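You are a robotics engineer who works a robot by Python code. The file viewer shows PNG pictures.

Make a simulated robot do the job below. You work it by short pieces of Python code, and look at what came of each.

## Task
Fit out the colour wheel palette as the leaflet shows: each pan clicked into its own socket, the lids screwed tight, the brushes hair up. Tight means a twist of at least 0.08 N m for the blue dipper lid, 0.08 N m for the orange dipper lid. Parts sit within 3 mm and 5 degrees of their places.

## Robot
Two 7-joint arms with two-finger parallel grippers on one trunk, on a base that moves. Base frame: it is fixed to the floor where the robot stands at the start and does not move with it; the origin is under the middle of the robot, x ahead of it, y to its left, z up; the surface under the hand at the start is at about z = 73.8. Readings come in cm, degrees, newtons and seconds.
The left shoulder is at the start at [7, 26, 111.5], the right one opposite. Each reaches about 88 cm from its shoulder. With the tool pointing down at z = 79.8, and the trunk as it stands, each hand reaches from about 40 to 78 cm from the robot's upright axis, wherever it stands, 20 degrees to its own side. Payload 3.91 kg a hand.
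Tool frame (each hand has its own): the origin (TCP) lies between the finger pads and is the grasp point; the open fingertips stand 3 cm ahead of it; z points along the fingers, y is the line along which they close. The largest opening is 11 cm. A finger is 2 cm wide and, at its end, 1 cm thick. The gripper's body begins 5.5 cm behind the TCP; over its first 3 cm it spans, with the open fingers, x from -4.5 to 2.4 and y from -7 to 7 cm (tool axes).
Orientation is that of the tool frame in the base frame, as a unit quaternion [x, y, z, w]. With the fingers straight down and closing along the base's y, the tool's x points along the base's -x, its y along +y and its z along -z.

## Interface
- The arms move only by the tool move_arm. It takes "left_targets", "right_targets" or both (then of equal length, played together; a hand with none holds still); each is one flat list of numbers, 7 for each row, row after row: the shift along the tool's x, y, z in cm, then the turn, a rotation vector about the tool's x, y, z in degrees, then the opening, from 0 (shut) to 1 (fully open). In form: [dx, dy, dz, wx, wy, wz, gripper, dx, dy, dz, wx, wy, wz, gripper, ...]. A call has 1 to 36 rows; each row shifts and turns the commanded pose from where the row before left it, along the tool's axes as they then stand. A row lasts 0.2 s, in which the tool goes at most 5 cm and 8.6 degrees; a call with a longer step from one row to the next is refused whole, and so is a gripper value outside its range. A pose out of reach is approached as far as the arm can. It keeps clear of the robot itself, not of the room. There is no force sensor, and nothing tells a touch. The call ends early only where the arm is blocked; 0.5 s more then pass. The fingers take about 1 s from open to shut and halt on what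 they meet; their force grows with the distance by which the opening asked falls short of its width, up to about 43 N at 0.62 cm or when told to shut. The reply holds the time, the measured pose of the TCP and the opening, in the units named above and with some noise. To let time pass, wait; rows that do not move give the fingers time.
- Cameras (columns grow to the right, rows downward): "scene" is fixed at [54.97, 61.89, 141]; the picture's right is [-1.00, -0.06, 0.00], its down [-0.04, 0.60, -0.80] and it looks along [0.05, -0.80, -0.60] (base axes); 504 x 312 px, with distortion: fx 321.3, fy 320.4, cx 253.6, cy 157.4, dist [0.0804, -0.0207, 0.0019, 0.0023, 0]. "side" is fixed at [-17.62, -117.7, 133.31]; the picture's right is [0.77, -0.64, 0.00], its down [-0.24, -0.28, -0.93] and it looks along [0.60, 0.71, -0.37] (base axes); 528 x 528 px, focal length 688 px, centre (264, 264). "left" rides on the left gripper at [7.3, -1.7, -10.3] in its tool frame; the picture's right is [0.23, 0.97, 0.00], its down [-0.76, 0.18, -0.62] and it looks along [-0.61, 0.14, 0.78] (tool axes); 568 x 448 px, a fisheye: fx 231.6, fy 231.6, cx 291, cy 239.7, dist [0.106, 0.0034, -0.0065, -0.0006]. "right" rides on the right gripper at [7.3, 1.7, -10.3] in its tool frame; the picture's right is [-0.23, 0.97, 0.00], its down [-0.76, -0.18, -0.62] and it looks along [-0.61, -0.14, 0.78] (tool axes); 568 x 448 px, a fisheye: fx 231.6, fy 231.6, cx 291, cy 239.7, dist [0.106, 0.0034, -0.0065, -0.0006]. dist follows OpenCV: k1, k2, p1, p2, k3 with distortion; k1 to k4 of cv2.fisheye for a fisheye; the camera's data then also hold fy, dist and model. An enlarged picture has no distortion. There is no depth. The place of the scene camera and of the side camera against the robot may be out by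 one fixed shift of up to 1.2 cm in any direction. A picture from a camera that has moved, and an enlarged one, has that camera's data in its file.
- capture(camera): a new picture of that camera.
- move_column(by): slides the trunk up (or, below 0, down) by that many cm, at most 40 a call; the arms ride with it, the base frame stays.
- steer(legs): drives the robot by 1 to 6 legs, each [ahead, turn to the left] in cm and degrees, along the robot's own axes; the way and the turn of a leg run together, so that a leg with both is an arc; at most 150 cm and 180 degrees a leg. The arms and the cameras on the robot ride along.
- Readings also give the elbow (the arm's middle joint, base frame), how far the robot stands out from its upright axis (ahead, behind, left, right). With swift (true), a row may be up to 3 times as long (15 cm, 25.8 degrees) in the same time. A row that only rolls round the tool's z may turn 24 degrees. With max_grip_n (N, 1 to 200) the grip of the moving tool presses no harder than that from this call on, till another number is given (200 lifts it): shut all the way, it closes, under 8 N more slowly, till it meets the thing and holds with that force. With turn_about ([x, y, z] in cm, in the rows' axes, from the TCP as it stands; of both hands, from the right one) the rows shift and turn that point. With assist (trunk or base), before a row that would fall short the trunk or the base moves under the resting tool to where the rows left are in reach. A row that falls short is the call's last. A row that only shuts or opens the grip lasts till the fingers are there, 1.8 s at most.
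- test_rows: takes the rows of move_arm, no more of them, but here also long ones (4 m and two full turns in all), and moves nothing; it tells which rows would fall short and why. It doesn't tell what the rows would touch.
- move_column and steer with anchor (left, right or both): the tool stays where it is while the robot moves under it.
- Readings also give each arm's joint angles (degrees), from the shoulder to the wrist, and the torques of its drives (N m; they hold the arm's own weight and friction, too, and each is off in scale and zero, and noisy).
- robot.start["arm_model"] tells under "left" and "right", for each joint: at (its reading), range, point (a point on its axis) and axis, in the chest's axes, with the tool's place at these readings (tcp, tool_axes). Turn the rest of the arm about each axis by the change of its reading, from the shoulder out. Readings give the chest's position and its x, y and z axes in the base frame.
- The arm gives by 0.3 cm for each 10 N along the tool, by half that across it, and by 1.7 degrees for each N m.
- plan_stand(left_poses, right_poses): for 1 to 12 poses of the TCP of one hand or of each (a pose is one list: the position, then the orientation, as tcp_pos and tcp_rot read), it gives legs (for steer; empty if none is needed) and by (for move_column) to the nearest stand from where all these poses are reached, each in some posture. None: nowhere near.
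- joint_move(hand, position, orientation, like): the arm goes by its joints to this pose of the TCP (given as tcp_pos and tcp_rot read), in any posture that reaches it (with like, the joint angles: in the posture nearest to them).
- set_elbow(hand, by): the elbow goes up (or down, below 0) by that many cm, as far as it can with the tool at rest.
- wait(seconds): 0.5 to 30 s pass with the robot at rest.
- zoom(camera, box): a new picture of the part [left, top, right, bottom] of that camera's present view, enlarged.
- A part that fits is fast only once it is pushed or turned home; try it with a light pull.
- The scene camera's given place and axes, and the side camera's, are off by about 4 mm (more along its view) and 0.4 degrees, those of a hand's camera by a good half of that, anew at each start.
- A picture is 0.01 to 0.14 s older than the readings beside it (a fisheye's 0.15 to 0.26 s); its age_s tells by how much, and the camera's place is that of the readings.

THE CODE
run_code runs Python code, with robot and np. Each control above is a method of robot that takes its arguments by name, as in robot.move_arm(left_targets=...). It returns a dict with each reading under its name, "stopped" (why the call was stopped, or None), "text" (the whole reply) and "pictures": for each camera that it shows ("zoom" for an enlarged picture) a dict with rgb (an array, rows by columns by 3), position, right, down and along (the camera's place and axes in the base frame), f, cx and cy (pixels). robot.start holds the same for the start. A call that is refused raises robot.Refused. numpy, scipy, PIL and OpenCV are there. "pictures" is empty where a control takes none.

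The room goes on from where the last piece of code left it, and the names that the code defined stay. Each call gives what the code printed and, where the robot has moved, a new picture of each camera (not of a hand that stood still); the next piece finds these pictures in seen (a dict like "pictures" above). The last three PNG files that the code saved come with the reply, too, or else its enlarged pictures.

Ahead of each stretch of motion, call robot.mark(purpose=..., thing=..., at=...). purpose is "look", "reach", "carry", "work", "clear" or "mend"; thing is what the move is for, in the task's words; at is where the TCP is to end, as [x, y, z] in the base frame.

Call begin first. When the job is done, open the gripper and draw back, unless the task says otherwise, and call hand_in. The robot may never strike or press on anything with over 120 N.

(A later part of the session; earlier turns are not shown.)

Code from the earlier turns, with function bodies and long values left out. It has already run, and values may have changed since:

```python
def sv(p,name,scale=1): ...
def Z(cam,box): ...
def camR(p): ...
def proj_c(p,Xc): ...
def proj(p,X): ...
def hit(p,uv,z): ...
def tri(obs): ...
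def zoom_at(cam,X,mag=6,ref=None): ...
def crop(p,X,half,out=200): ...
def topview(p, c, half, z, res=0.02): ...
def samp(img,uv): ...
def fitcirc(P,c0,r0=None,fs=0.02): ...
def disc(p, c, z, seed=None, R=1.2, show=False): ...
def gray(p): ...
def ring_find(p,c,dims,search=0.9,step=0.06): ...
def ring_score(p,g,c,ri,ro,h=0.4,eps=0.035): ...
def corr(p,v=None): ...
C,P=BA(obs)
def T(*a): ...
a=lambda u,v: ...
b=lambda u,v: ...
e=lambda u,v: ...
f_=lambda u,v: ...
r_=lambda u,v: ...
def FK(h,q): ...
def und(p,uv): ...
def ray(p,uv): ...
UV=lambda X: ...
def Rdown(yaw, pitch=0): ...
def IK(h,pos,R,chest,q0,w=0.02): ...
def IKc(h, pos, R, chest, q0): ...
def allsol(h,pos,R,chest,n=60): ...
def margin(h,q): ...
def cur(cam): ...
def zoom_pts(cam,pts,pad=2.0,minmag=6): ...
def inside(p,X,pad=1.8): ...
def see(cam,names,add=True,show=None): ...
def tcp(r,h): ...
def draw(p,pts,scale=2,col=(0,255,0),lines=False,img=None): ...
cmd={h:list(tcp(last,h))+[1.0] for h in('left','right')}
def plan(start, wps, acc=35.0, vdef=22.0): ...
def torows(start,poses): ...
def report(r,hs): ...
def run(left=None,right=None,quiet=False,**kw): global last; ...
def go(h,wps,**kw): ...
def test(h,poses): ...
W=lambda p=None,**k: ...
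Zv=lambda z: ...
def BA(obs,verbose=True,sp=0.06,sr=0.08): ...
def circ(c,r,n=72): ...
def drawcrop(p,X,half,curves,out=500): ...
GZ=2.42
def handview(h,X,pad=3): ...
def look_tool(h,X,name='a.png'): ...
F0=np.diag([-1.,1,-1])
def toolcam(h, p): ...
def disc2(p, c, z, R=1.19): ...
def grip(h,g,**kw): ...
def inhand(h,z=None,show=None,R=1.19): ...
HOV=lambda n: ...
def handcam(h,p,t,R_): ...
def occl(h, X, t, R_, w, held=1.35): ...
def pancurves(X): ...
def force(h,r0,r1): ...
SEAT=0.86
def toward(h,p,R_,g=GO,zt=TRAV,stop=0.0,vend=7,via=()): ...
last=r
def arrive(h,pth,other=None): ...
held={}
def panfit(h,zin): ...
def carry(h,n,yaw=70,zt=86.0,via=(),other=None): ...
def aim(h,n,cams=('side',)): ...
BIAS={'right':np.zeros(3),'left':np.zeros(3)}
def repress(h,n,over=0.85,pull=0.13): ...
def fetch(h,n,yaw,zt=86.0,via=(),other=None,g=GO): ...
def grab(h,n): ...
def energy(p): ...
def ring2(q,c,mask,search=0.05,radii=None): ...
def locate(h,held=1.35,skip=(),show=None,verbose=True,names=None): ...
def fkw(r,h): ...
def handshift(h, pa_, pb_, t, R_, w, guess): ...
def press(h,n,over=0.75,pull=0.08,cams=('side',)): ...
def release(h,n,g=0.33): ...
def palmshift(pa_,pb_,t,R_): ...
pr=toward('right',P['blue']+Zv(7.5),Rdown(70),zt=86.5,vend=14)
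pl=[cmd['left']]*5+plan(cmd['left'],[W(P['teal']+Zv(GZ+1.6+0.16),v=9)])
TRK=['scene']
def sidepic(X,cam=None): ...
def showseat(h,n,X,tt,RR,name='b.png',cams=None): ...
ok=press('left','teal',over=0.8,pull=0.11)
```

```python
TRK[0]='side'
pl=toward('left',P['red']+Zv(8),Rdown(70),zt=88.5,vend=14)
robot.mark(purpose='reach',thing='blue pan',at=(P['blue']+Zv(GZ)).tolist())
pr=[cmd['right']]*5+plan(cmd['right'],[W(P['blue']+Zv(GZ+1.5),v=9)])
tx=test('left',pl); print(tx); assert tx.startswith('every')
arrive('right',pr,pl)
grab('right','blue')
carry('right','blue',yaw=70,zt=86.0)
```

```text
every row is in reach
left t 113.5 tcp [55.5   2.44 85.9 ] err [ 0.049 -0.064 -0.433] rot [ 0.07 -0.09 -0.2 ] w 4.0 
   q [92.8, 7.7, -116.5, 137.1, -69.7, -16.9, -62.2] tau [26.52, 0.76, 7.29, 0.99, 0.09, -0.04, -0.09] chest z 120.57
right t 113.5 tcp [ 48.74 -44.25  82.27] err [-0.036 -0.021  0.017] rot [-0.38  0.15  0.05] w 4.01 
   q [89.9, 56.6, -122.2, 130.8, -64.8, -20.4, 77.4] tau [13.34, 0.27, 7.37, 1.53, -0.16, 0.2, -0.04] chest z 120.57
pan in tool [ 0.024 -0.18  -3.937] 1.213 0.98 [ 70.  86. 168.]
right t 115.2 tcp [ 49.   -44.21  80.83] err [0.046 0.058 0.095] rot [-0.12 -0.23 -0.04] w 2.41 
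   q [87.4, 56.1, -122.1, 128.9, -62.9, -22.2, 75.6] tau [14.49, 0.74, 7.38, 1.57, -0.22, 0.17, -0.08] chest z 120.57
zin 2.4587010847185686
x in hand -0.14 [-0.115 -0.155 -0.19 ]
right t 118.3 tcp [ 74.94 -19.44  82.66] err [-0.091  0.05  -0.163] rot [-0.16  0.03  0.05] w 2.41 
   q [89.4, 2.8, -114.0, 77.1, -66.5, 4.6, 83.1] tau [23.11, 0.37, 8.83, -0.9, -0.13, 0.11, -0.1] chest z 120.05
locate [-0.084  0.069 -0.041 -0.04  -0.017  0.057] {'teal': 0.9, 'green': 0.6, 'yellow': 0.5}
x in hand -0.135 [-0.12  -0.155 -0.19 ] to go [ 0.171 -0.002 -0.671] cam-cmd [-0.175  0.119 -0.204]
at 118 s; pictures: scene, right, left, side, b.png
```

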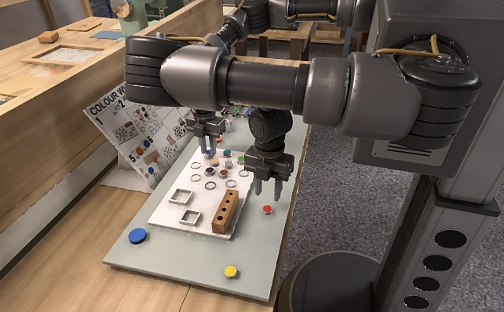

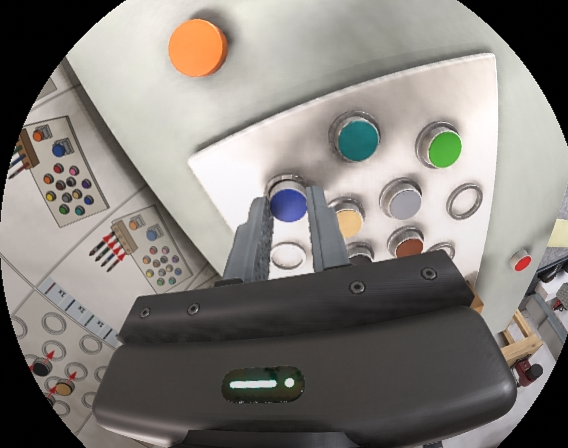

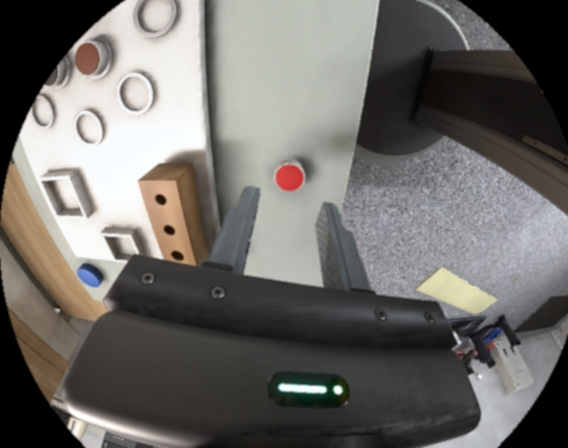

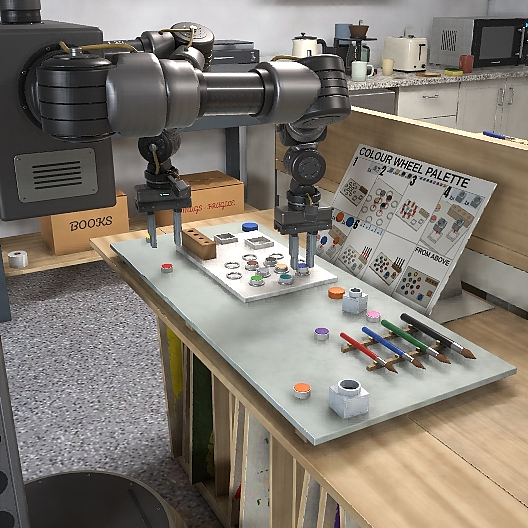

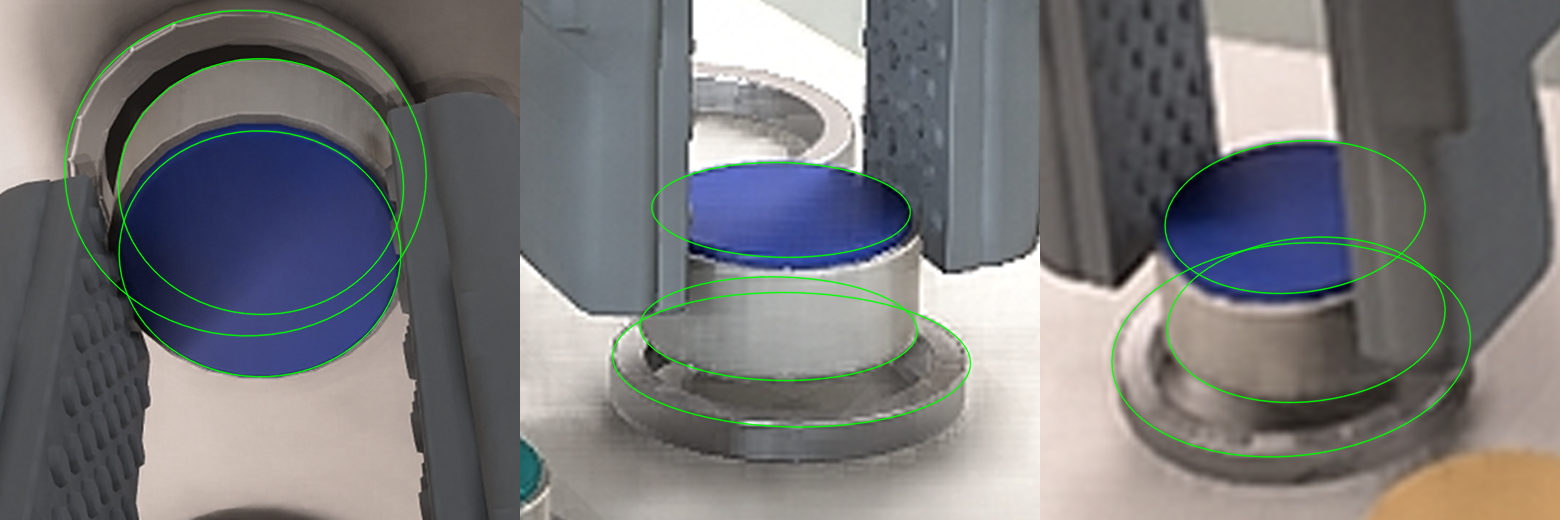

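```python
def press(h,n,over=0.8,pull=0.125,cams=None):
    H=held[h]; d=H['d']; p0=cmd[h][0].copy(); w=last[h+'_grip_width']
    robot.mark(purpose='work',thing=n+' pan',at=(P['S'+n]+Zv(SEAT+H['zin'])).tolist())
    Xs=P['S'+n]+Zv(6.0); s0=sidepic(Xs); t0_=p0+H['off']; R_=cmd[h][1]
    pth=plan(cmd[h],[W(p0+[d[0],d[1],min(d[2]+0.65,-0.02)],v=2,b=0.08),W(p0+d-Zv(over),v=2.0)])
    r1=run(**{h:pth+[pth[-1]]}); z1=r1[h+'_tcp_pos'][2]; print('   press force',force(h,H['r0'],r1))
    t1,R1,res=locate(h,skip=[n]); X=t1+R1@np.array([-H['x'],0,H['zin']]); print('   pressed: pan-seat',X-P['S'+n]-Zv(SEAT))
    s1=sidepic(Xs); dz,ncc=handshift(h,s0,s1,t0_,R_,w,d.copy()); print('   went down by: side',round(dz,3),ncc,'hand cam',round(t1[2]-t0_[2],3),'planned',round(d[2],3))
    H.update(t1=t1,r1=r1)
    if dz-d[2]>0.2:
        showseat(h,n,X,t1,R1); print('NOT IN'); H['t2']=t1; return False
    if ncc<0.6: dz=t1[2]-t0_[2]
    zn=p0[2]+dz
    pth=plan(cmd[h],[W([cmd[h][0][0],cmd[h][0][1],zn-0.12],v=2.5),W([cmd[h][0][0],cmd[h][0][1],zn+pull],v=0.7)])
    r2=run(**{h:pth+[pth[-1]]*2}); print('   pull force',force(h,H['r0'],r2))
    s2=sidepic(Xs); up_,ncc=handshift(h,s1,s2,t0_+d,R_,w,np.zeros(3))
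    t2,R2,res=locate(h,skip=[n]); print('   moved under pull',t2-t1,'side',round(up_,3),ncc,'reading',round(r2[h+'_tcp_pos'][2]-z1,2))
    H.update(t2=t2,r2=r2,s2=s2,Xs=Xs)
    showseat(h,n,P['S'+n]+Zv(0.9),t2,R2)
    return up_<0.05
ok=press('right','blue'); print(ok)
if ok: release('right','blue')
```

```text
right t 119.7 tcp [ 75.08 -19.46  81.9 ] err [-0.121  0.032  0.548] rot [-0.2   0.28  0.05] w 2.41 
   q [88.5, 2.2, -114.5, 75.3, -66.2, 4.8, 82.1] tau [18.22, -0.4, 5.88, -2.36, 0.69, -0.64, -0.13] chest z 120.12
   press force [  6.339   1.427 -15.48 ]
locate [-0.091  0.105 -0.016 -0.043 -0.017  0.039] {'teal': 1.0, 'green': 1.1, 'yellow': 0.5}
   pressed: pan-seat [-0.049  0.016 -0.063]
   went down by: side -0.756 0.9 hand cam -0.735 planned -0.671
right t 121.2 tcp [ 75.32 -19.44  82.4 ] err [0.119 0.052 0.208] rot [-0.07  0.09  0.05] w 2.41 
   q [88.9, 2.5, -114.0, 75.8, -66.5, 4.7, 82.3] tau [22.9, -0.57, 8.25, -0.75, -0.07, 0.12, -0.01] chest z 120.06
   pull force [-0.091  0.737 -0.86 ]
locate [-0.153  0.04  -0.145 -0.061 -0.035  0.046] {'teal': 0.8, 'green': 0.7, 'yellow': 0.7}
   moved under pull [ 0.178 -0.045  0.371] side 0.423 0.92 reading 0.5
False
at 121 s; pictures: scene, right, side, b.png
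```

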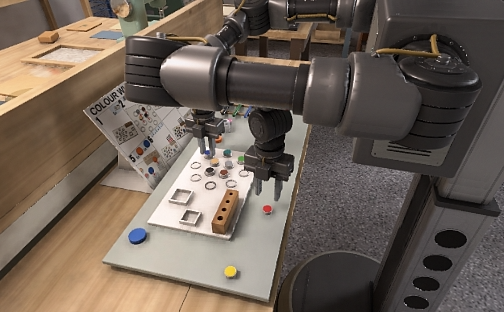

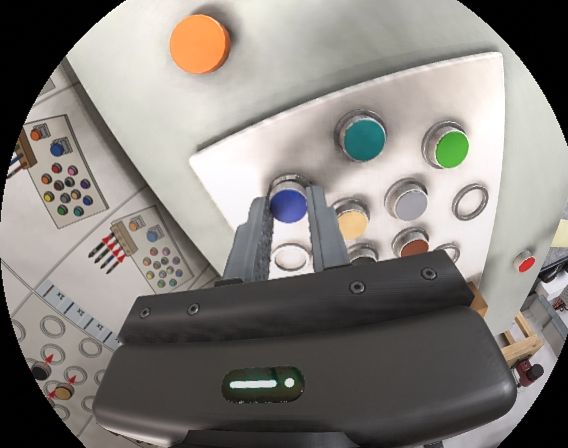

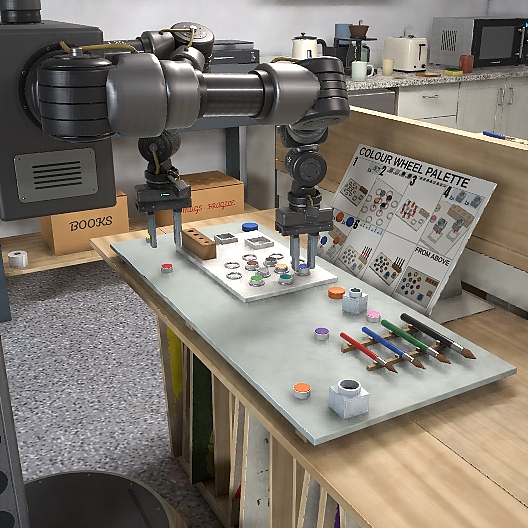

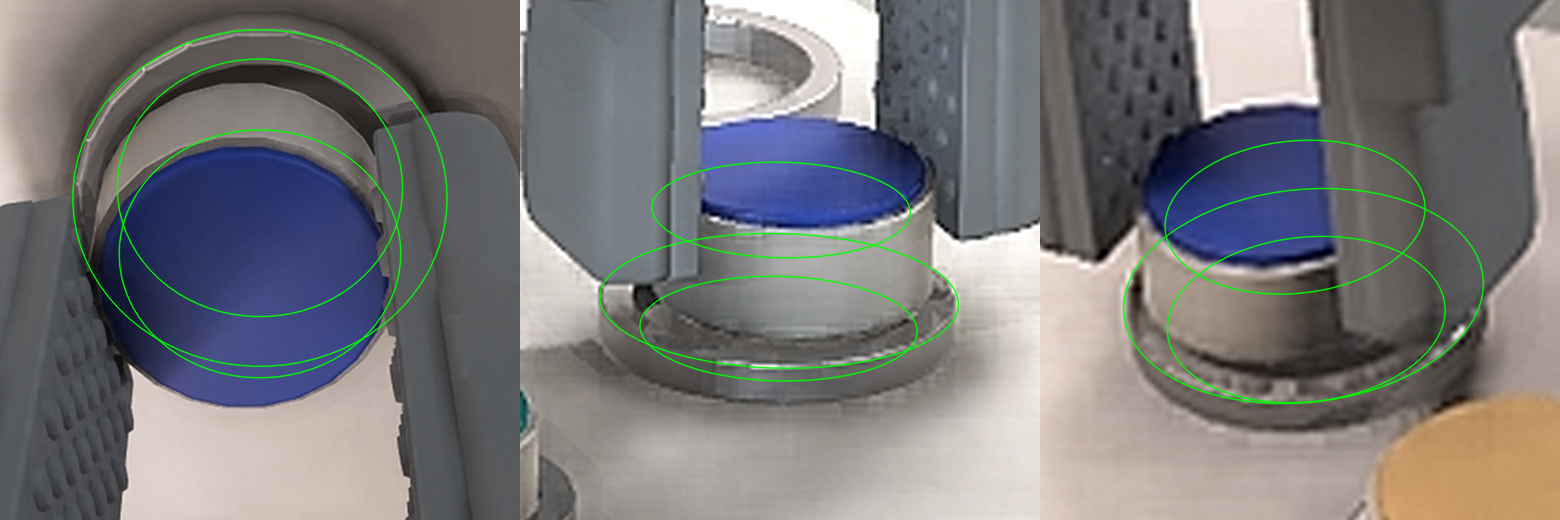

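```python
def avgread(h,n=3):
    rs=[last]+[run(quiet=True,**{h:[cmd[h]]}) for i in range(n-1)]
    r=dict(rs[-1]); r[h+'_joint torques']=np.mean([x[h+'_joint torques'] for x in rs],0); return r
SIGT=np.array([.45,.5,.3,.35,.15,.12,.05])
def force(h,r0,r1):
    q=np.array(r1[h+'_joint angles']); t,R_,pts,axs=FK(h,q); t=t+R_[:,2]*3
    J=np.cross(axs,(t-pts)/100)
    d=np.array(r1[h+'_joint torques'])-np.array(r0[h+'_joint torques'])
    sg=SIGT+np.array([0,0,0,0,.25,.25,.1])
    F=np.linalg.lstsq(np.vstack([J/sg[:,None],np.eye(3)[:2]/4]),np.r_[d/sg,0,0],rcond=None)[0]
    return np.array(r1['chest axes']).T@F
def press(h,n,over=0.8,pull=0.115,cams=None):
    H=held[h]; d=H['d']; p0=cmd[h][0].copy(); w=last[h+'_grip_width']
    robot.mark(purpose='work',thing=n+' pan',at=(P['S'+n]+Zv(SEAT+H['zin'])).tolist())
    Xs=P['S'+n]+Zv(6.0); s0=sidepic(Xs); t0_=p0+H['off']; R_=cmd[h][1]
    pth=plan(cmd[h],[W(p0+[d[0],d[1],min(d[2]+0.65,-0.02)],v=2,b=0.08),W(p0+d-Zv(over),v=2.0)])
    r1=run(**{h:pth+[pth[-1]]}); z1=r1[h+'_tcp_pos'][2]; print('   press force',force(h,H['r0'],r1))
    t1,R1,res=locate(h,skip=[n]); X=t1+R1@np.array([-H['x'],0,H['zin']]); print('   pressed: pan-seat',X-P['S'+n]-Zv(SEAT))
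    s1=sidepic(Xs); dz,ncc=handshift(h,s0,s1,t0_,R_,w,d.copy()); print('   went down by: side',round(dz,3),ncc,'hand cam',round(t1[2]-t0_[2],3),'planned',round(d[2],3))
    H.update(t1=t1,r1=r1)
    if dz-d[2]>0.2:
        showseat(h,n,X,t1,R1); print('NOT IN'); H['t2']=t1; return False
    if ncc<0.6: dz=t1[2]-t0_[2]
    zn=p0[2]+dz
    pth=plan(cmd[h],[W([cmd[h][0][0],cmd[h][0][1],zn-0.16],v=2.5)])
    run(quiet=True,**{h:pth+[pth[-1]]}); F1=force(h,H['r0'],avgread(h,2))
    byF=(2.7-F1[2])/27; step=float(np.clip(0.16+pull if abs(byF-0.16-pull)<0.09 else 0.7*byF+0.3*(0.16+pull),0,0.36))
    print('   eased: force',F1,'step by force',round(byF,2),'taken',round(step,2))
    pth=plan(cmd[h],[W(cmd[h][0]+Zv(step+1e-3),v=0.8)])
    r2=run(**{h:pth+[pth[-1]]*2}); print('   pull force',force(h,H['r0'],r2))
    s2=sidepic(Xs); up_,ncc=handshift(h,s1,s2,t0_+d,R_,w,np.zeros(3))
    t2,R2,res=locate(h,skip=[n]); print('   moved under pull',t2-t1,'side',round(up_,3),ncc,'reading',round(r2[h+'_tcp_pos'][2]-z1,2))
    H.update(t2=t2,r2=r2,s2=s2,Xs=Xs)
    showseat(h,n,P['S'+n]+Zv(0.9),t2,R2)
    return up_<0.05
def aim(h,n,cams=None):
    r0=avgread(h,2)
    zin=held[h]['zin']; x0,each,p=panfit(h,zin); x=0.5*each[0]+0.5*x0
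    tt,RR,res=locate(h,skip=[n])
    X=tt+RR@np.array([-x,0,zin]); d=P['S'+n]+Zv(SEAT)-X
    print('x in hand',round(x0,3),each,'to go',d,'cam-cmd',tt-cmd[h][0])
    held[h].update(d=d,x=x,off=tt-cmd[h][0],r0=r0)
    showseat(h,n,X,tt,RR)
    return d
def repress(h,n,over=0.8,pull=0.115):
    H=held[h]; p0=cmd[h][0].copy()
    robot.mark(purpose='work',thing=n+' pan',at=(P['S'+n]+Zv(SEAT+H['zin'])).tolist())
    dd=H['t1']-H['t2']
    pth=plan(cmd[h],[W(p0+dd+Zv(1.55),v=4)]); run(**{h:pth+[pth[-1]]})
    aim(h,n); return press(h,n,over,pull)
REST=1
ok=repress('right','blue'); print(ok)
if ok: release('right','blue')
report(last,['left'])
```

```text
right t 122.1 tcp [ 75.04 -19.44  83.41] err [0.017 0.007 0.039] rot [-0.09 -0.07  0.05] w 2.41 
   q [90.0, 3.1, -113.2, 77.6, -67.4, 4.8, 83.3] tau [22.91, 0.32, 9.21, -1.05, -0.13, 0.2, -0.09] chest z 120.06
locate [-0.093  0.073 -0.004 -0.026 -0.135  0.106] {'teal': 0.1, 'green': 0.6, 'yellow': 0.7, 'purple': 0.7}
x in hand -0.125 [-0.085 -0.13  -0.17 ] to go [ 0.07  -0.025 -1.449] cam-cmd [-0.076  0.081  0.026]
right t 124.1 tcp [ 74.99 -19.45  81.87] err [-0.103  0.022  0.748] rot [-0.16  0.03 -0.04] w 2.41 
   q [88.2, 2.4, -113.9, 75.2, -66.6, 4.3, 81.9] tau [15.63, -0.62, 6.05, -0.69, 0.47, -0.04, -0.03] chest z 119.99
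   press force [  0.875   1.35  -15.509]
locate [-0.019  0.074 -0.01  -0.038 -0.011  0.074] {'teal': 1.2, 'green': 0.7, 'yellow': 0.6}
   pressed: pan-seat [-0.048  0.019 -0.088]
   went down by: side -1.543 0.83 hand cam -1.537 planned -1.449
   eased: force [ 0.439  1.318 -4.712] step by force 0.27 taken 0.28
right t 126.6 tcp [ 75.01 -19.44  81.87] err [-0.083  0.032 -0.073] rot [-0.36  0.31  0.21] w 2.41 
   q [88.3, 2.4, -113.8, 75.6, -66.9, 4.2, 82.1] tau [23.26, -2.47, 9.76, -0.91, 0.51, 0.33, -0.1] chest z 120.06
   pull force [0.134 2.687 0.636]
locate [-0.006  0.095 -0.02  -0.03  -0.016 -0.023] {'teal': 0.2, 'green': 0.9, 'yellow': 0.5}
   moved under pull [ 0.033  0.03  -0.01 ] side 0.02 0.96 reading 0.0
True
   sprang by [ 0.016 -0.003  0.16 ] palm (np.float64(0.053), np.float64(0.83)) cam-cmd [-0.073  0.124  0.067]
   pan off its socket by [-0.005 -0.008] 1.211
left t 127.4 tcp [55.56  2.52 85.95] err [ 0.109  0.016 -0.383] rot [ 0.07 -0.09 -0.2 ] w 4.0 
   q [93.7, 7.7, -116.0, 137.8, -69.7, -16.0, -61.6] tau [25.48, 1.48, 7.41, 1.15, 0.01, -0.07, -0.11] chest z 120.06
at 127 s; pictures: scene, right, side, b.png
```

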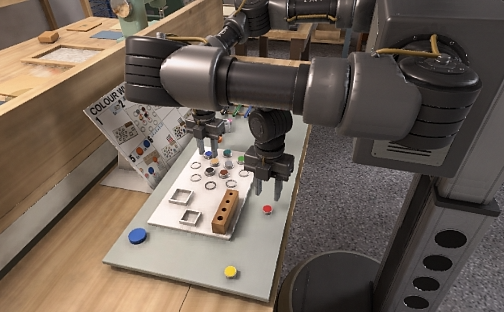

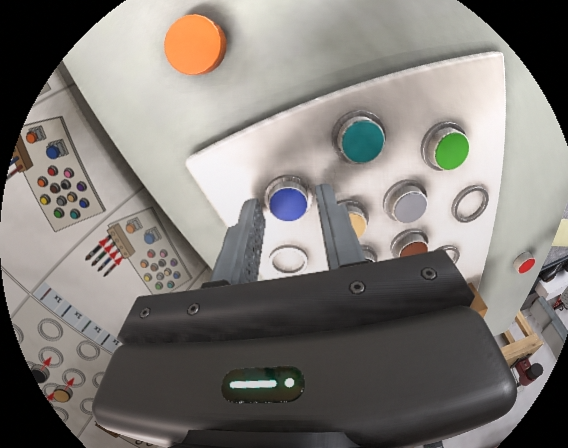

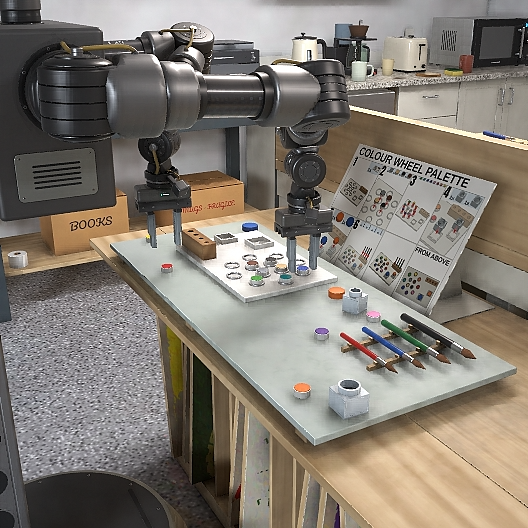

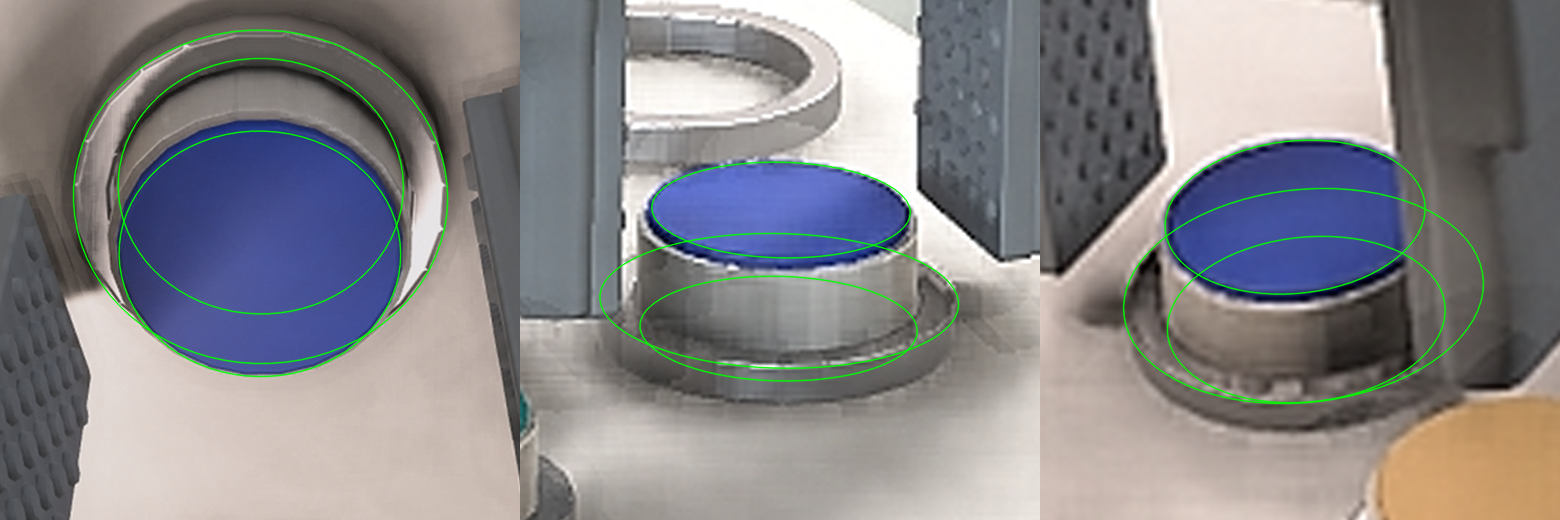

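```python
def carry(h,n,yaw=70,zt=86.0,via=(),other=None):
    robot.mark(purpose='carry',thing=n+' pan',at=(P['S'+n]+Zv(SEAT+GZ)).tolist())
    zin=held[h]['zin']; x0,each,p=panfit(h,zin); print('x in hand',round(x0,3),each)
    tgt=P['S'+n]+Zv(1.2+0.7+zin)-Rdown(yaw)@F0@np.array([x0,0,0])-BIAS[h]
    p0=cmd[h][0]
    pth=plan(cmd[h],[W([p0[0],p0[1],zt],b=3.0,v=14)]+list(via)+[W([tgt[0],tgt[1],zt],R=Rdown(yaw),b=2.4),W(tgt+Zv(0.7),v=8),W(tgt,v=1.8)])
    tx=test(h,pth); assert tx.startswith('every'),tx
    arrive(h,pth,other)
    return aim(h,n)
BIAS['right']=np.array([-0.05,0.1,0.03]); BIAS['left']=np.array([0.02,0.03,-0.2])
fetch('right','purple',75,zt=86.5)
carry('right','purple',yaw=70,zt=86.8)
```

```text
right t 130.1 tcp [ 59.51 -41.03  82.48] err [0.121 0.045 0.127] rot [ 0.32 -0.04 -0.21] w 4.03 
   q [92.2, 42.8, -118.7, 115.0, -64.2, -9.6, 72.7] tau [18.3, 0.09, 8.32, 0.62, -0.16, 0.1, 0.03] chest z 119.9
pan in tool [-0.249 -0.    -4.147] 1.196 0.82 [110.  72. 145.]
right t 131.7 tcp [ 59.55 -41.11  80.65] err [0.226 0.206 0.025] rot [0.18 0.14 0.3 ] w 2.45 
   q [89.8, 42.5, -119.1, 112.9, -62.6, -11.0, 70.3] tau [17.85, -0.72, 8.37, 0.82, -0.07, 0.11, -0.14] chest z 119.9
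zin 2.3687010847185723
x in hand 0.065 [0.08 0.05 0.01]
right t 135.0 tcp [ 78.37 -14.54  82.94] err [0.075 0.129 0.072] rot [-0.19 -0.13  0.21] w 2.45 
   q [88.0, -7.2, -114.1, 60.9, -68.1, 9.4, 78.0] tau [22.97, -0.04, 7.76, -1.53, -0.1, 0.07, -0.03] chest z 120.14
locate [-0.13   0.033 -0.101 -0.091 -0.008  0.082] {'blue': 1.1, 'teal': 0.9, 'green': 0.7, 'yellow': 1.3, 'orange': 0.3, 'red': 1.2, 'tan': 1.7, 'brown': 1.5, 'black': 1.2}
x in hand 0.065 [0.08 0.05 0.01] to go [ 0.014 -0.054 -0.99 ] cam-cmd [-0.075  0.162 -0.019]
at 135 s; pictures: scene, right, side, b.png
```

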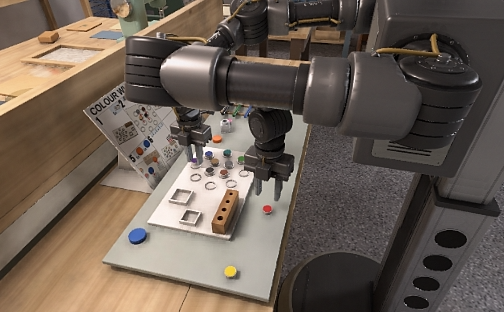

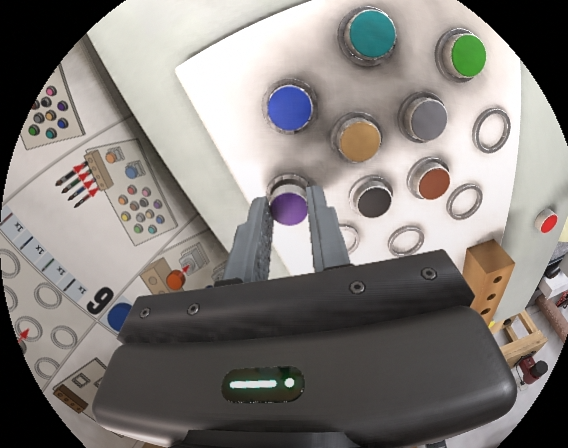

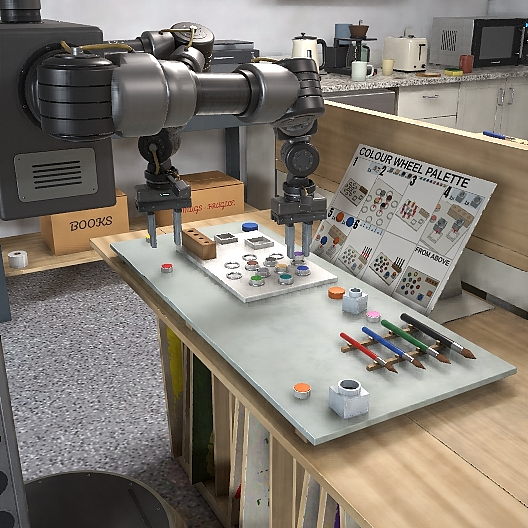

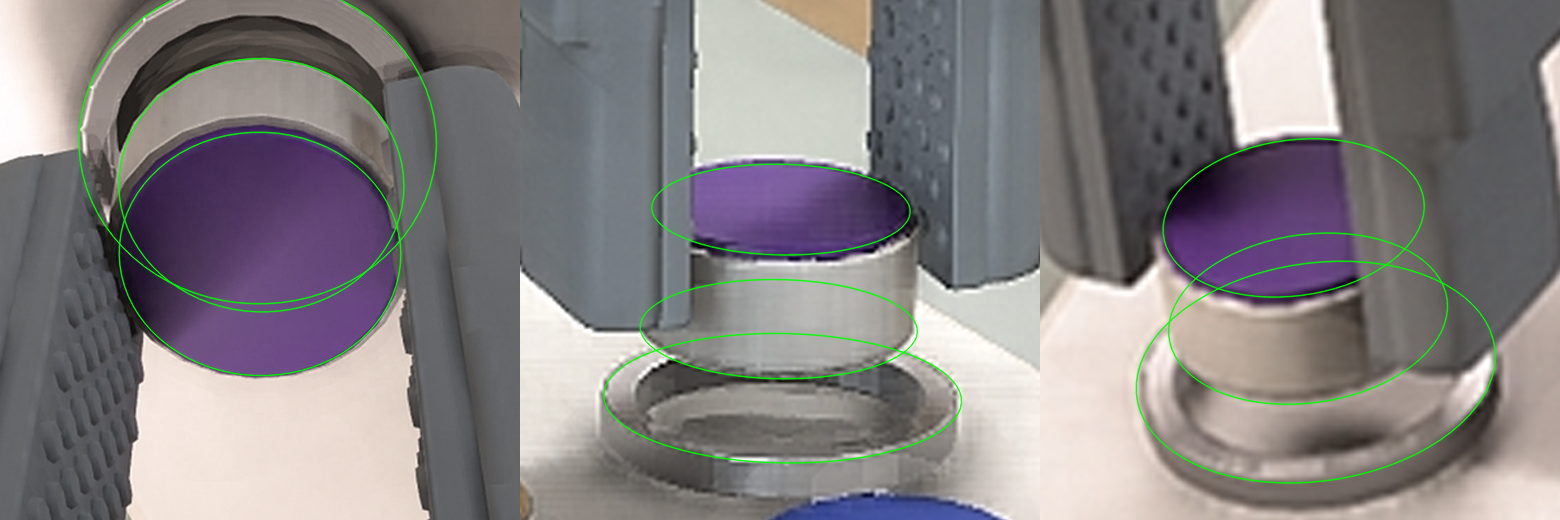

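```python
ok=press('right','purple',over=0.85); print(ok)
if ok:
    release('right','purple')
    import shutil; shutil.copy('b.png','c.png')
```

```text
right t 136.8 tcp [ 78.29 -14.63  81.79] err [-0.019  0.092  0.762] rot [-0.24 -0.45  0.3 ] w 2.45 
   q [87.7, -7.6, -116.4, 60.5, -65.8, 10.1, 78.5] tau [15.03, -0.13, 4.19, -1.84, 0.17, -0.03, -0.13] chest z 120.03
   press force [  3.065   0.317 -18.962]
locate [-0.086  0.072  0.061 -0.088 -0.09   0.008] {'blue': 0.6, 'teal': 0.8, 'green': 1.4, 'yellow': 1.4, 'orange': 0.7, 'tan': 1.2, 'brown': 1.2, 'black': 1.4}
   pressed: pan-seat [-0.016  0.004 -0.007]
   went down by: side -1.076 0.77 hand cam -0.997 planned -0.99
   eased: force [ 1.793  0.849 -7.814] step by force 0.39 taken 0.36
right t 139.6 tcp [ 78.11 -14.5   82.06] err [-0.199  0.222  0.072] rot [-0.09 -0.07  0.21] w 2.42 
   q [88.0, -7.6, -116.1, 60.8, -66.3, 10.3, 78.6] tau [22.55, -1.12, 7.45, -2.4, -0.19, 0.24, -0.09] chest z 119.99
   pull force [ 1.451  0.879 -2.496]
locate [ 0.159 -0.077 -0.122 -0.173 -0.198  0.075] {'blue': 0.8, 'teal': 0.8, 'green': 1.4, 'yellow': 1.6, 'orange': 1.0, 'tan': 1.0, 'brown': 1.6, 'black': 1.4}
   moved under pull [ 0.064 -0.019  0.087] side 0.299 0.85 reading 0.27
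False
at 140 s; pictures: scene, right, side, b.png
```

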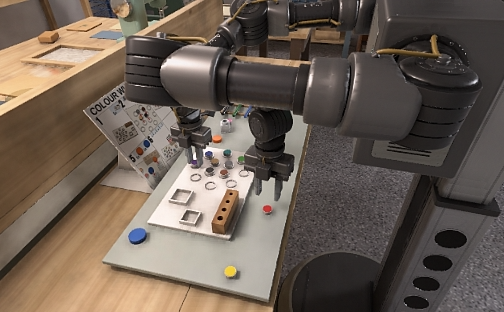

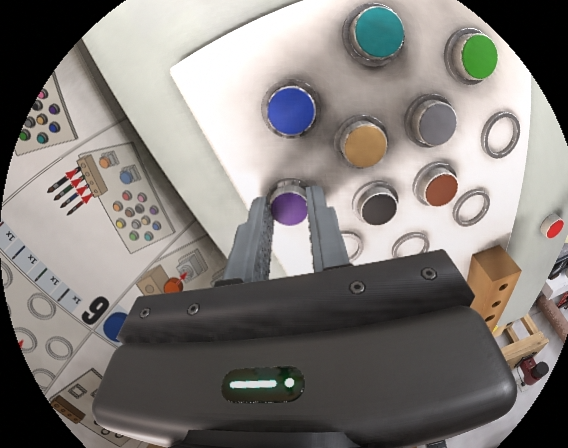

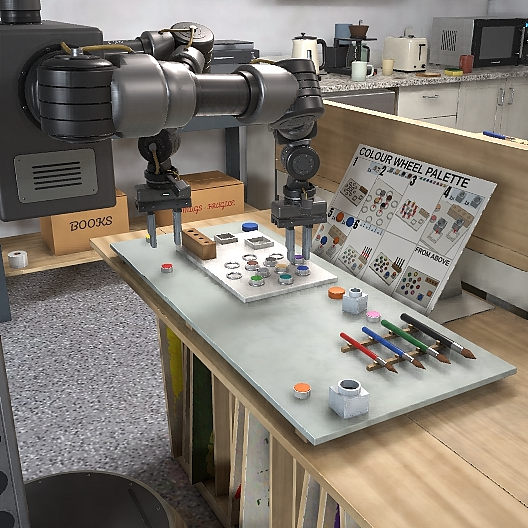

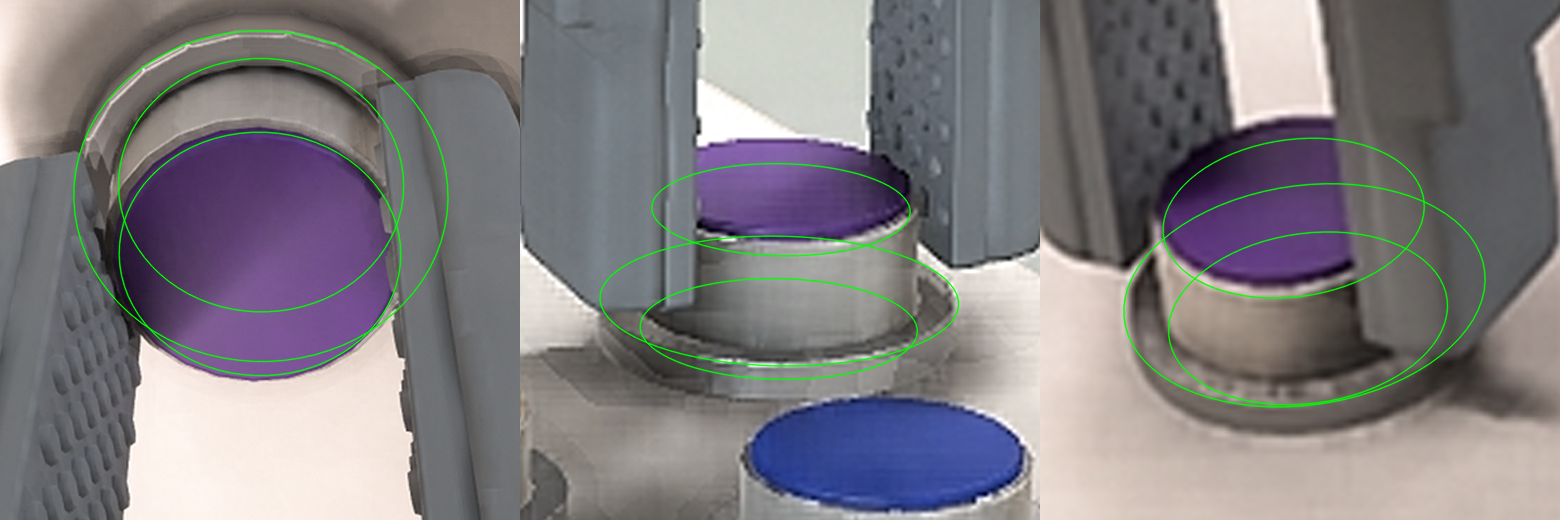

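```python
def press(h,n,over=0.8,pull=0.11,cams=None):
    H=held[h]; d=H['d']; p0=cmd[h][0].copy(); w=last[h+'_grip_width']
    robot.mark(purpose='work',thing=n+' pan',at=(P['S'+n]+Zv(SEAT+H['zin'])).tolist())
    Xs=P['S'+n]+Zv(6.0); s0=sidepic(Xs); t0_=p0+H['off']; R_=cmd[h][1]
    pth=plan(cmd[h],[W(p0+[d[0],d[1],min(d[2]+0.65,-0.02)],v=2,b=0.08),W(p0+d-Zv(over),v=2.0)])
    r1=run(**{h:pth+[pth[-1]]}); z1=r1[h+'_tcp_pos'][2]; print('   press force',force(h,H['r0'],r1))
    t1,R1,res=locate(h,skip=[n]); X=t1+R1@np.array([-H['x'],0,H['zin']]); print('   pressed: pan-seat',X-P['S'+n]-Zv(SEAT))
    s1=sidepic(Xs); dz,ncc=handshift(h,s0,s1,t0_,R_,w,d.copy()); print('   went down by: side',round(dz,3),ncc,'hand cam',round(t1[2]-t0_[2],3),'planned',round(d[2],3))
    H.update(t1=t1,r1=r1)
    if dz-d[2]>0.2:
        showseat(h,n,X,t1,R1); print('NOT IN'); H['t2']=t1; return False
    if ncc<0.6: dz=t1[2]-t0_[2]
    zn=p0[2]+dz
    pth=plan(cmd[h],[W([cmd[h][0][0],cmd[h][0][1],zn-0.12],v=2.5),W([cmd[h][0][0],cmd[h][0][1],zn+pull],v=0.8)])
    r2=run(**{h:pth+[pth[-1]]*2}); print('   pull force',force(h,H['r0'],r2))
    s2=sidepic(Xs); up_,ncc=handshift(h,s1,s2,t0_+d,R_,w,np.zeros(3))
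    t2,R2,res=locate(h,skip=[n]); print('   moved under pull',t2-t1,'side',round(up_,3),ncc,'reading',round(r2[h+'_tcp_pos'][2]-z1,2))
    H.update(t2=t2,r2=r2,s2=s2,Xs=Xs)
    showseat(h,n,P['S'+n]+Zv(0.9),t2,R2)
    return up_<0.07 and abs(r2[h+'_tcp_pos'][2]-z1)<0.05
def avgread(h,n=1): return last
REST=2
def repress(h,n,over=0.8,pull=0.11):
    H=held[h]; p0=cmd[h][0].copy()
    robot.mark(purpose='work',thing=n+' pan',at=(P['S'+n]+Zv(SEAT+H['zin'])).tolist())
    dd=H['t1']-H['t2']
    pth=plan(cmd[h],[W(p0+dd+Zv(1.45),v=4)]); arrive(h,pth)
    aim(h,n); return press(h,n,over,pull)
ok=repress('right','purple',over=0.85); print(ok)
if ok: release('right','purple')
```

```text
right t 140.7 tcp [ 78.29 -14.68  83.42] err [0.045 0.023 0.069] rot [-0.09 -0.07  0.21] w 2.42 
   q [89.3, -7.1, -115.0, 62.3, -67.4, 10.5, 79.3] tau [23.6, -0.61, 7.57, -2.06, -0.21, 0.23, -0.1] chest z 119.98
locate [-0.097  0.138 -0.11  -0.16  -0.065  0.07 ] {'blue': 1.3, 'teal': 0.9, 'green': 1.2, 'yellow': 1.1, 'orange': 0.7, 'red': 0.4, 'tan': 1.6, 'brown': 1.6, 'black': 1.5}
x in hand 0.06 [0.075 0.05  0.015] to go [ 0.046 -0.019 -1.452] cam-cmd [-0.052  0.161 -0.041]
right t 142.4 tcp [ 78.29 -14.46  81.92] err [-0.001  0.262  0.871] rot [-0.31 -0.36  0.21] w 2.42 
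   q [87.5, -7.7, -116.0, 59.9, -66.4, 10.0, 78.1] tau [16.37, -1.06, 5.01, -0.72, 0.39, 0.16, -0.05] chest z 120.12
   press force [  0.273   1.033 -14.904]
locate [-0.065 -0.107 -0.044 -0.085 -0.093  0.053] {'blue': 0.6, 'teal': 0.6, 'green': 1.1, 'yellow': 1.3, 'orange': 0.7, 'tan': 1.2, 'brown': 1.1, 'black': 1.1}
   pressed: pan-seat [-0.    -0.012  0.018]
   went down by: side -1.558 0.77 hand cam -1.434 planned -1.452
right t 143.7 tcp [ 78.29 -14.46  81.92] err [-0.001  0.262  0.017] rot [-0.22 -0.29  0.21] w 2.42 
   q [87.6, -7.5, -115.6, 60.6, -66.6, 9.7, 78.4] tau [24.05, -0.31, 7.94, -2.4, 0.01, 0.1, -0.08] chest z 120.05
   pull force [1.011 0.247 0.413]
locate [-0.062 -0.114 -0.042 -0.095 -0.096  0.079] {'blue': 0.7, 'teal': 0.6, 'green': 1.3, 'yellow': 1.6, 'orange': 0.6, 'tan': 1.3, 'brown': 1.1, 'black': 1.1}
   moved under pull [ 0.002 -0.006  0.002] side 0.01 0.96 reading 0.0
True
   sprang by [ 0.042 -0.006  0.072] palm (np.float64(0.101), np.float64(0.9)) cam-cmd [-0.021  0.142  0.047]
   pan off its socket by [0.005 0.018] 1.191
at 145 s; pictures: scene, right, side, b.png
```

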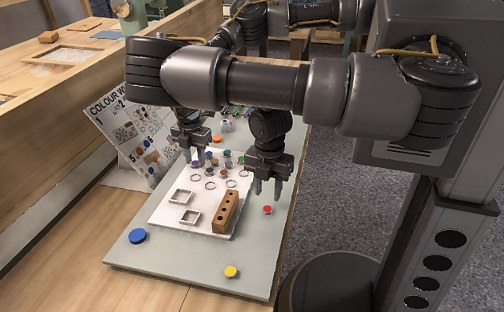

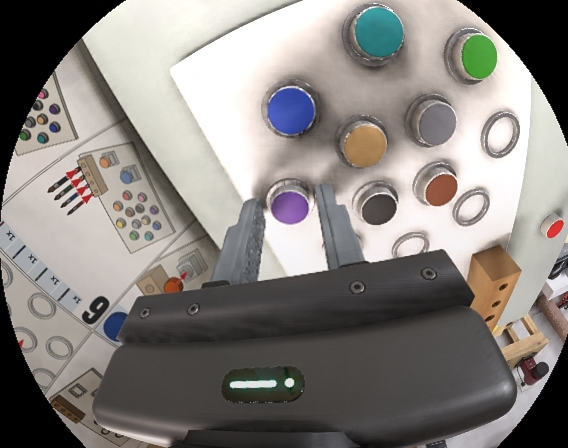

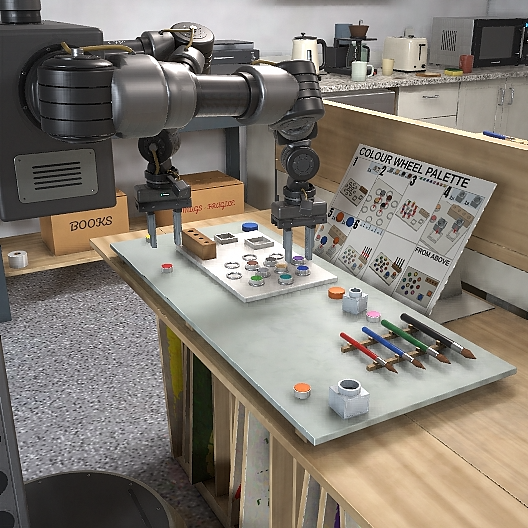

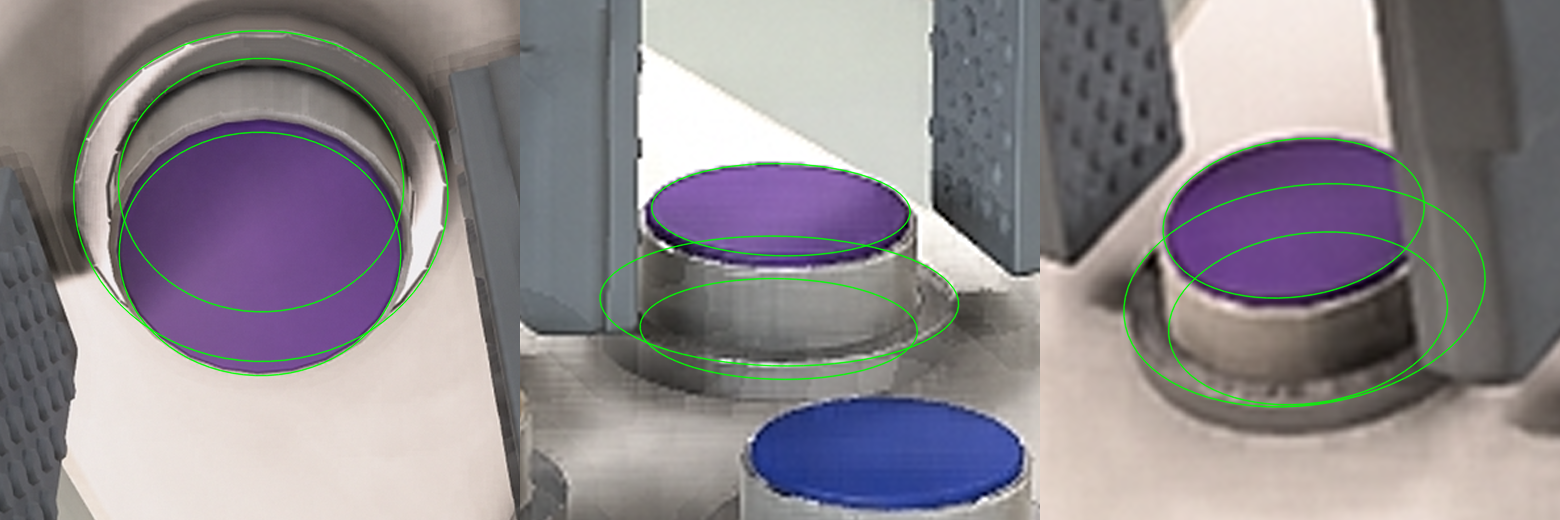

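```python
BIAS['right']=np.array([-0.05,0.13,0.0])
fetch('right','pink',80,zt=87.5)
carry('right','pink',yaw=70,zt=87.5)
```

```text
right t 147.4 tcp [ 71.46 -42.24  82.45] err [0.062 0.11  0.097] rot [-0.09 -0.07 -0.07] w 3.99 
   q [92.8, 30.8, -120.6, 86.5, -60.9, 4.0, 53.9] tau [22.53, -0.58, 8.84, -0.77, -0.12, 0.01, -0.01] chest z 120.01
pan in tool [-0.072 -0.138 -4.117] 1.194 0.74 [211. 115. 153.]
right t 149.1 tcp [ 71.61 -42.28  80.72] err [0.089 0.165 0.065] rot [-0.09 -0.07 -0.07] w 2.4 
   q [90.8, 30.0, -120.9, 84.4, -59.7, 3.4, 52.8] tau [21.72, 0.09, 8.81, -0.98, -0.11, 0.14, -0.06] chest z 120.01
zin 2.403701084718569
x in hand -0.155 [-0.145 -0.185 -0.175]
right t 152.8 tcp [77.06 -8.46 82.94] err [-0.087  0.195  0.007] rot [-0.03 -0.16  0.3 ] w 2.4 
   q [86.8, -14.5, -113.8, 57.1, -68.7, 9.3, 81.6] tau [22.47, -1.04, 7.17, -1.79, -0.15, 0.07, -0.1] chest z 120.48
locate [-0.036 -0.036 -0.042 -0.042 -0.006  0.065] {'blue': 0.1, 'yellow': 0.9, 'orange': 0.8, 'red': 0.4, 'purple': 0.3, 'tan': 0.8, 'brown': 0.8, 'black': 0.5}
x in hand -0.15 [-0.145 -0.175 -0.205] to go [ 0.063 -0.033 -1.005] cam-cmd [-0.123  0.159 -0.035]
at 153 s; pictures: scene, right, side, b.png
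```

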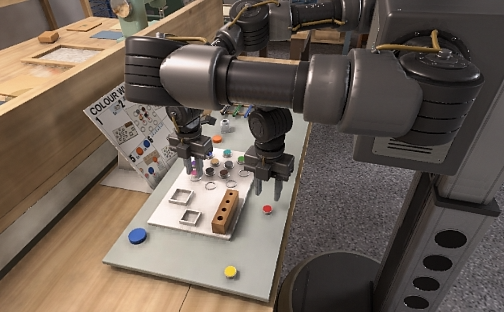

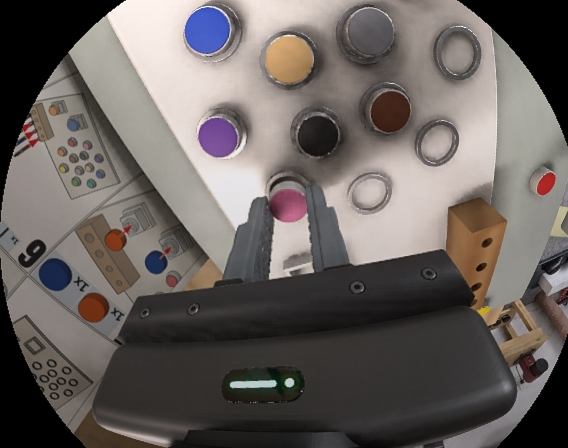

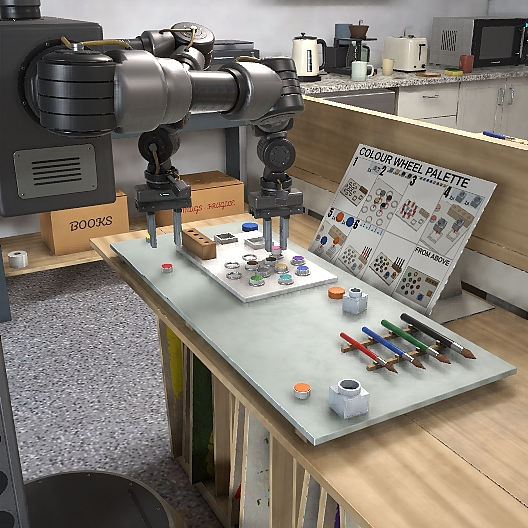

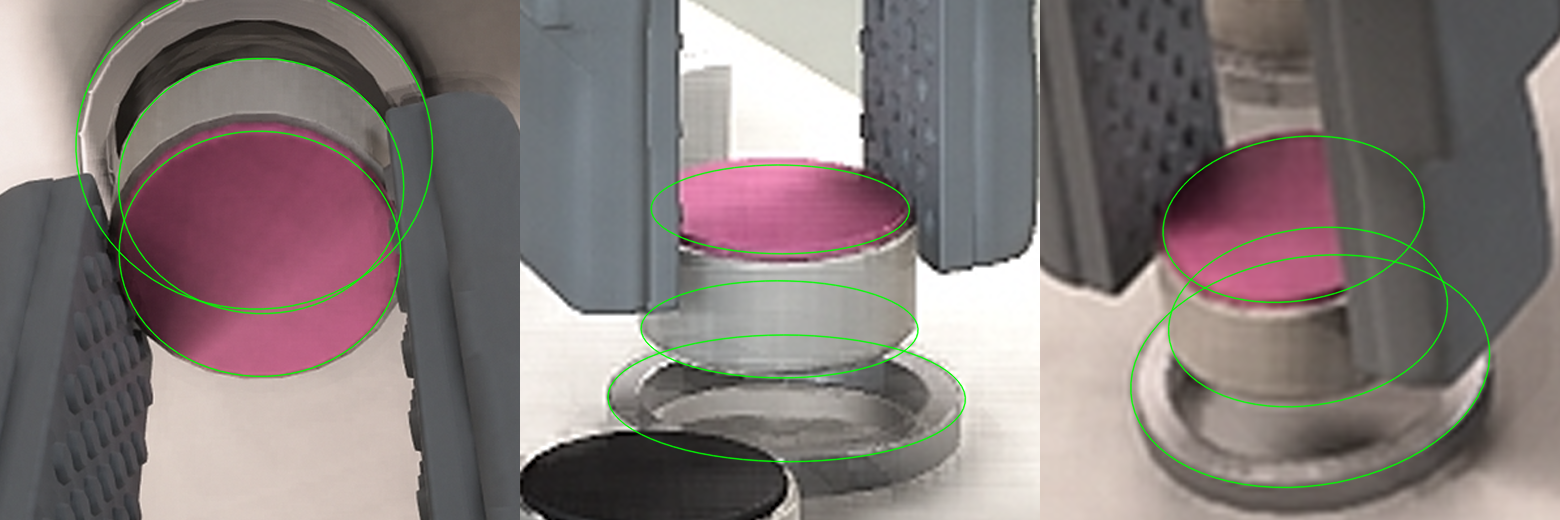

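```python
ok=press('right','pink',over=0.9); print(ok)
if ok: release('right','pink')
```

```text
right t 154.3 tcp [77.16 -8.63 81.97] err [-0.05   0.059  0.942] rot [-0.03 -0.16  0.3 ] w 2.37 
   q [85.4, -15.3, -114.7, 54.4, -68.0, 9.6, 80.1] tau [12.81, -1.53, 3.98, -0.58, 0.37, 0.04, -0.08] chest z 120.69
   press force [  0.764   1.599 -20.773]
locate [-0.07   0.099 -0.083 -0.08  -0.01   0.104] {'blue': 0.1, 'yellow': 1.1, 'orange': 1.1, 'red': 0.7, 'purple': 0.6, 'tan': 1.2, 'brown': 1.1, 'black': 0.7}
   pressed: pan-seat [ 0.003 -0.003 -0.006]
   went down by: side -1.072 0.83 hand cam -1.011 planned -1.005
right t 155.8 tcp [77.16 -8.63 81.97] err [-0.05   0.059 -0.001] rot [ 0.07 -0.09  0.3 ] w 2.37 
   q [85.6, -14.8, -114.3, 55.5, -68.2, 9.1, 80.5] tau [23.51, -0.47, 7.77, -2.03, -0.09, 0.06, -0.11] chest z 120.62
   pull force [ 0.303 -0.104  2.283]
locate [-0.065  0.093 -0.081 -0.081  0.001  0.124] {'blue': 0.1, 'yellow': 1.1, 'orange': 1.0, 'red': 0.7, 'purple': 0.6, 'tan': 1.4, 'brown': 1.0, 'black': 0.7}
   moved under pull [ 0.005 -0.006  0.002] side 0.004 0.96 reading 0.0
True
   sprang by [0.005 0.014 0.122] palm (np.float64(0.096), np.float64(0.9)) cam-cmd [-0.11   0.165  0.04 ]
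   pan off its socket by [-0.006  0.027] 1.195
at 157 s; pictures: scene, right, side, b.png
```

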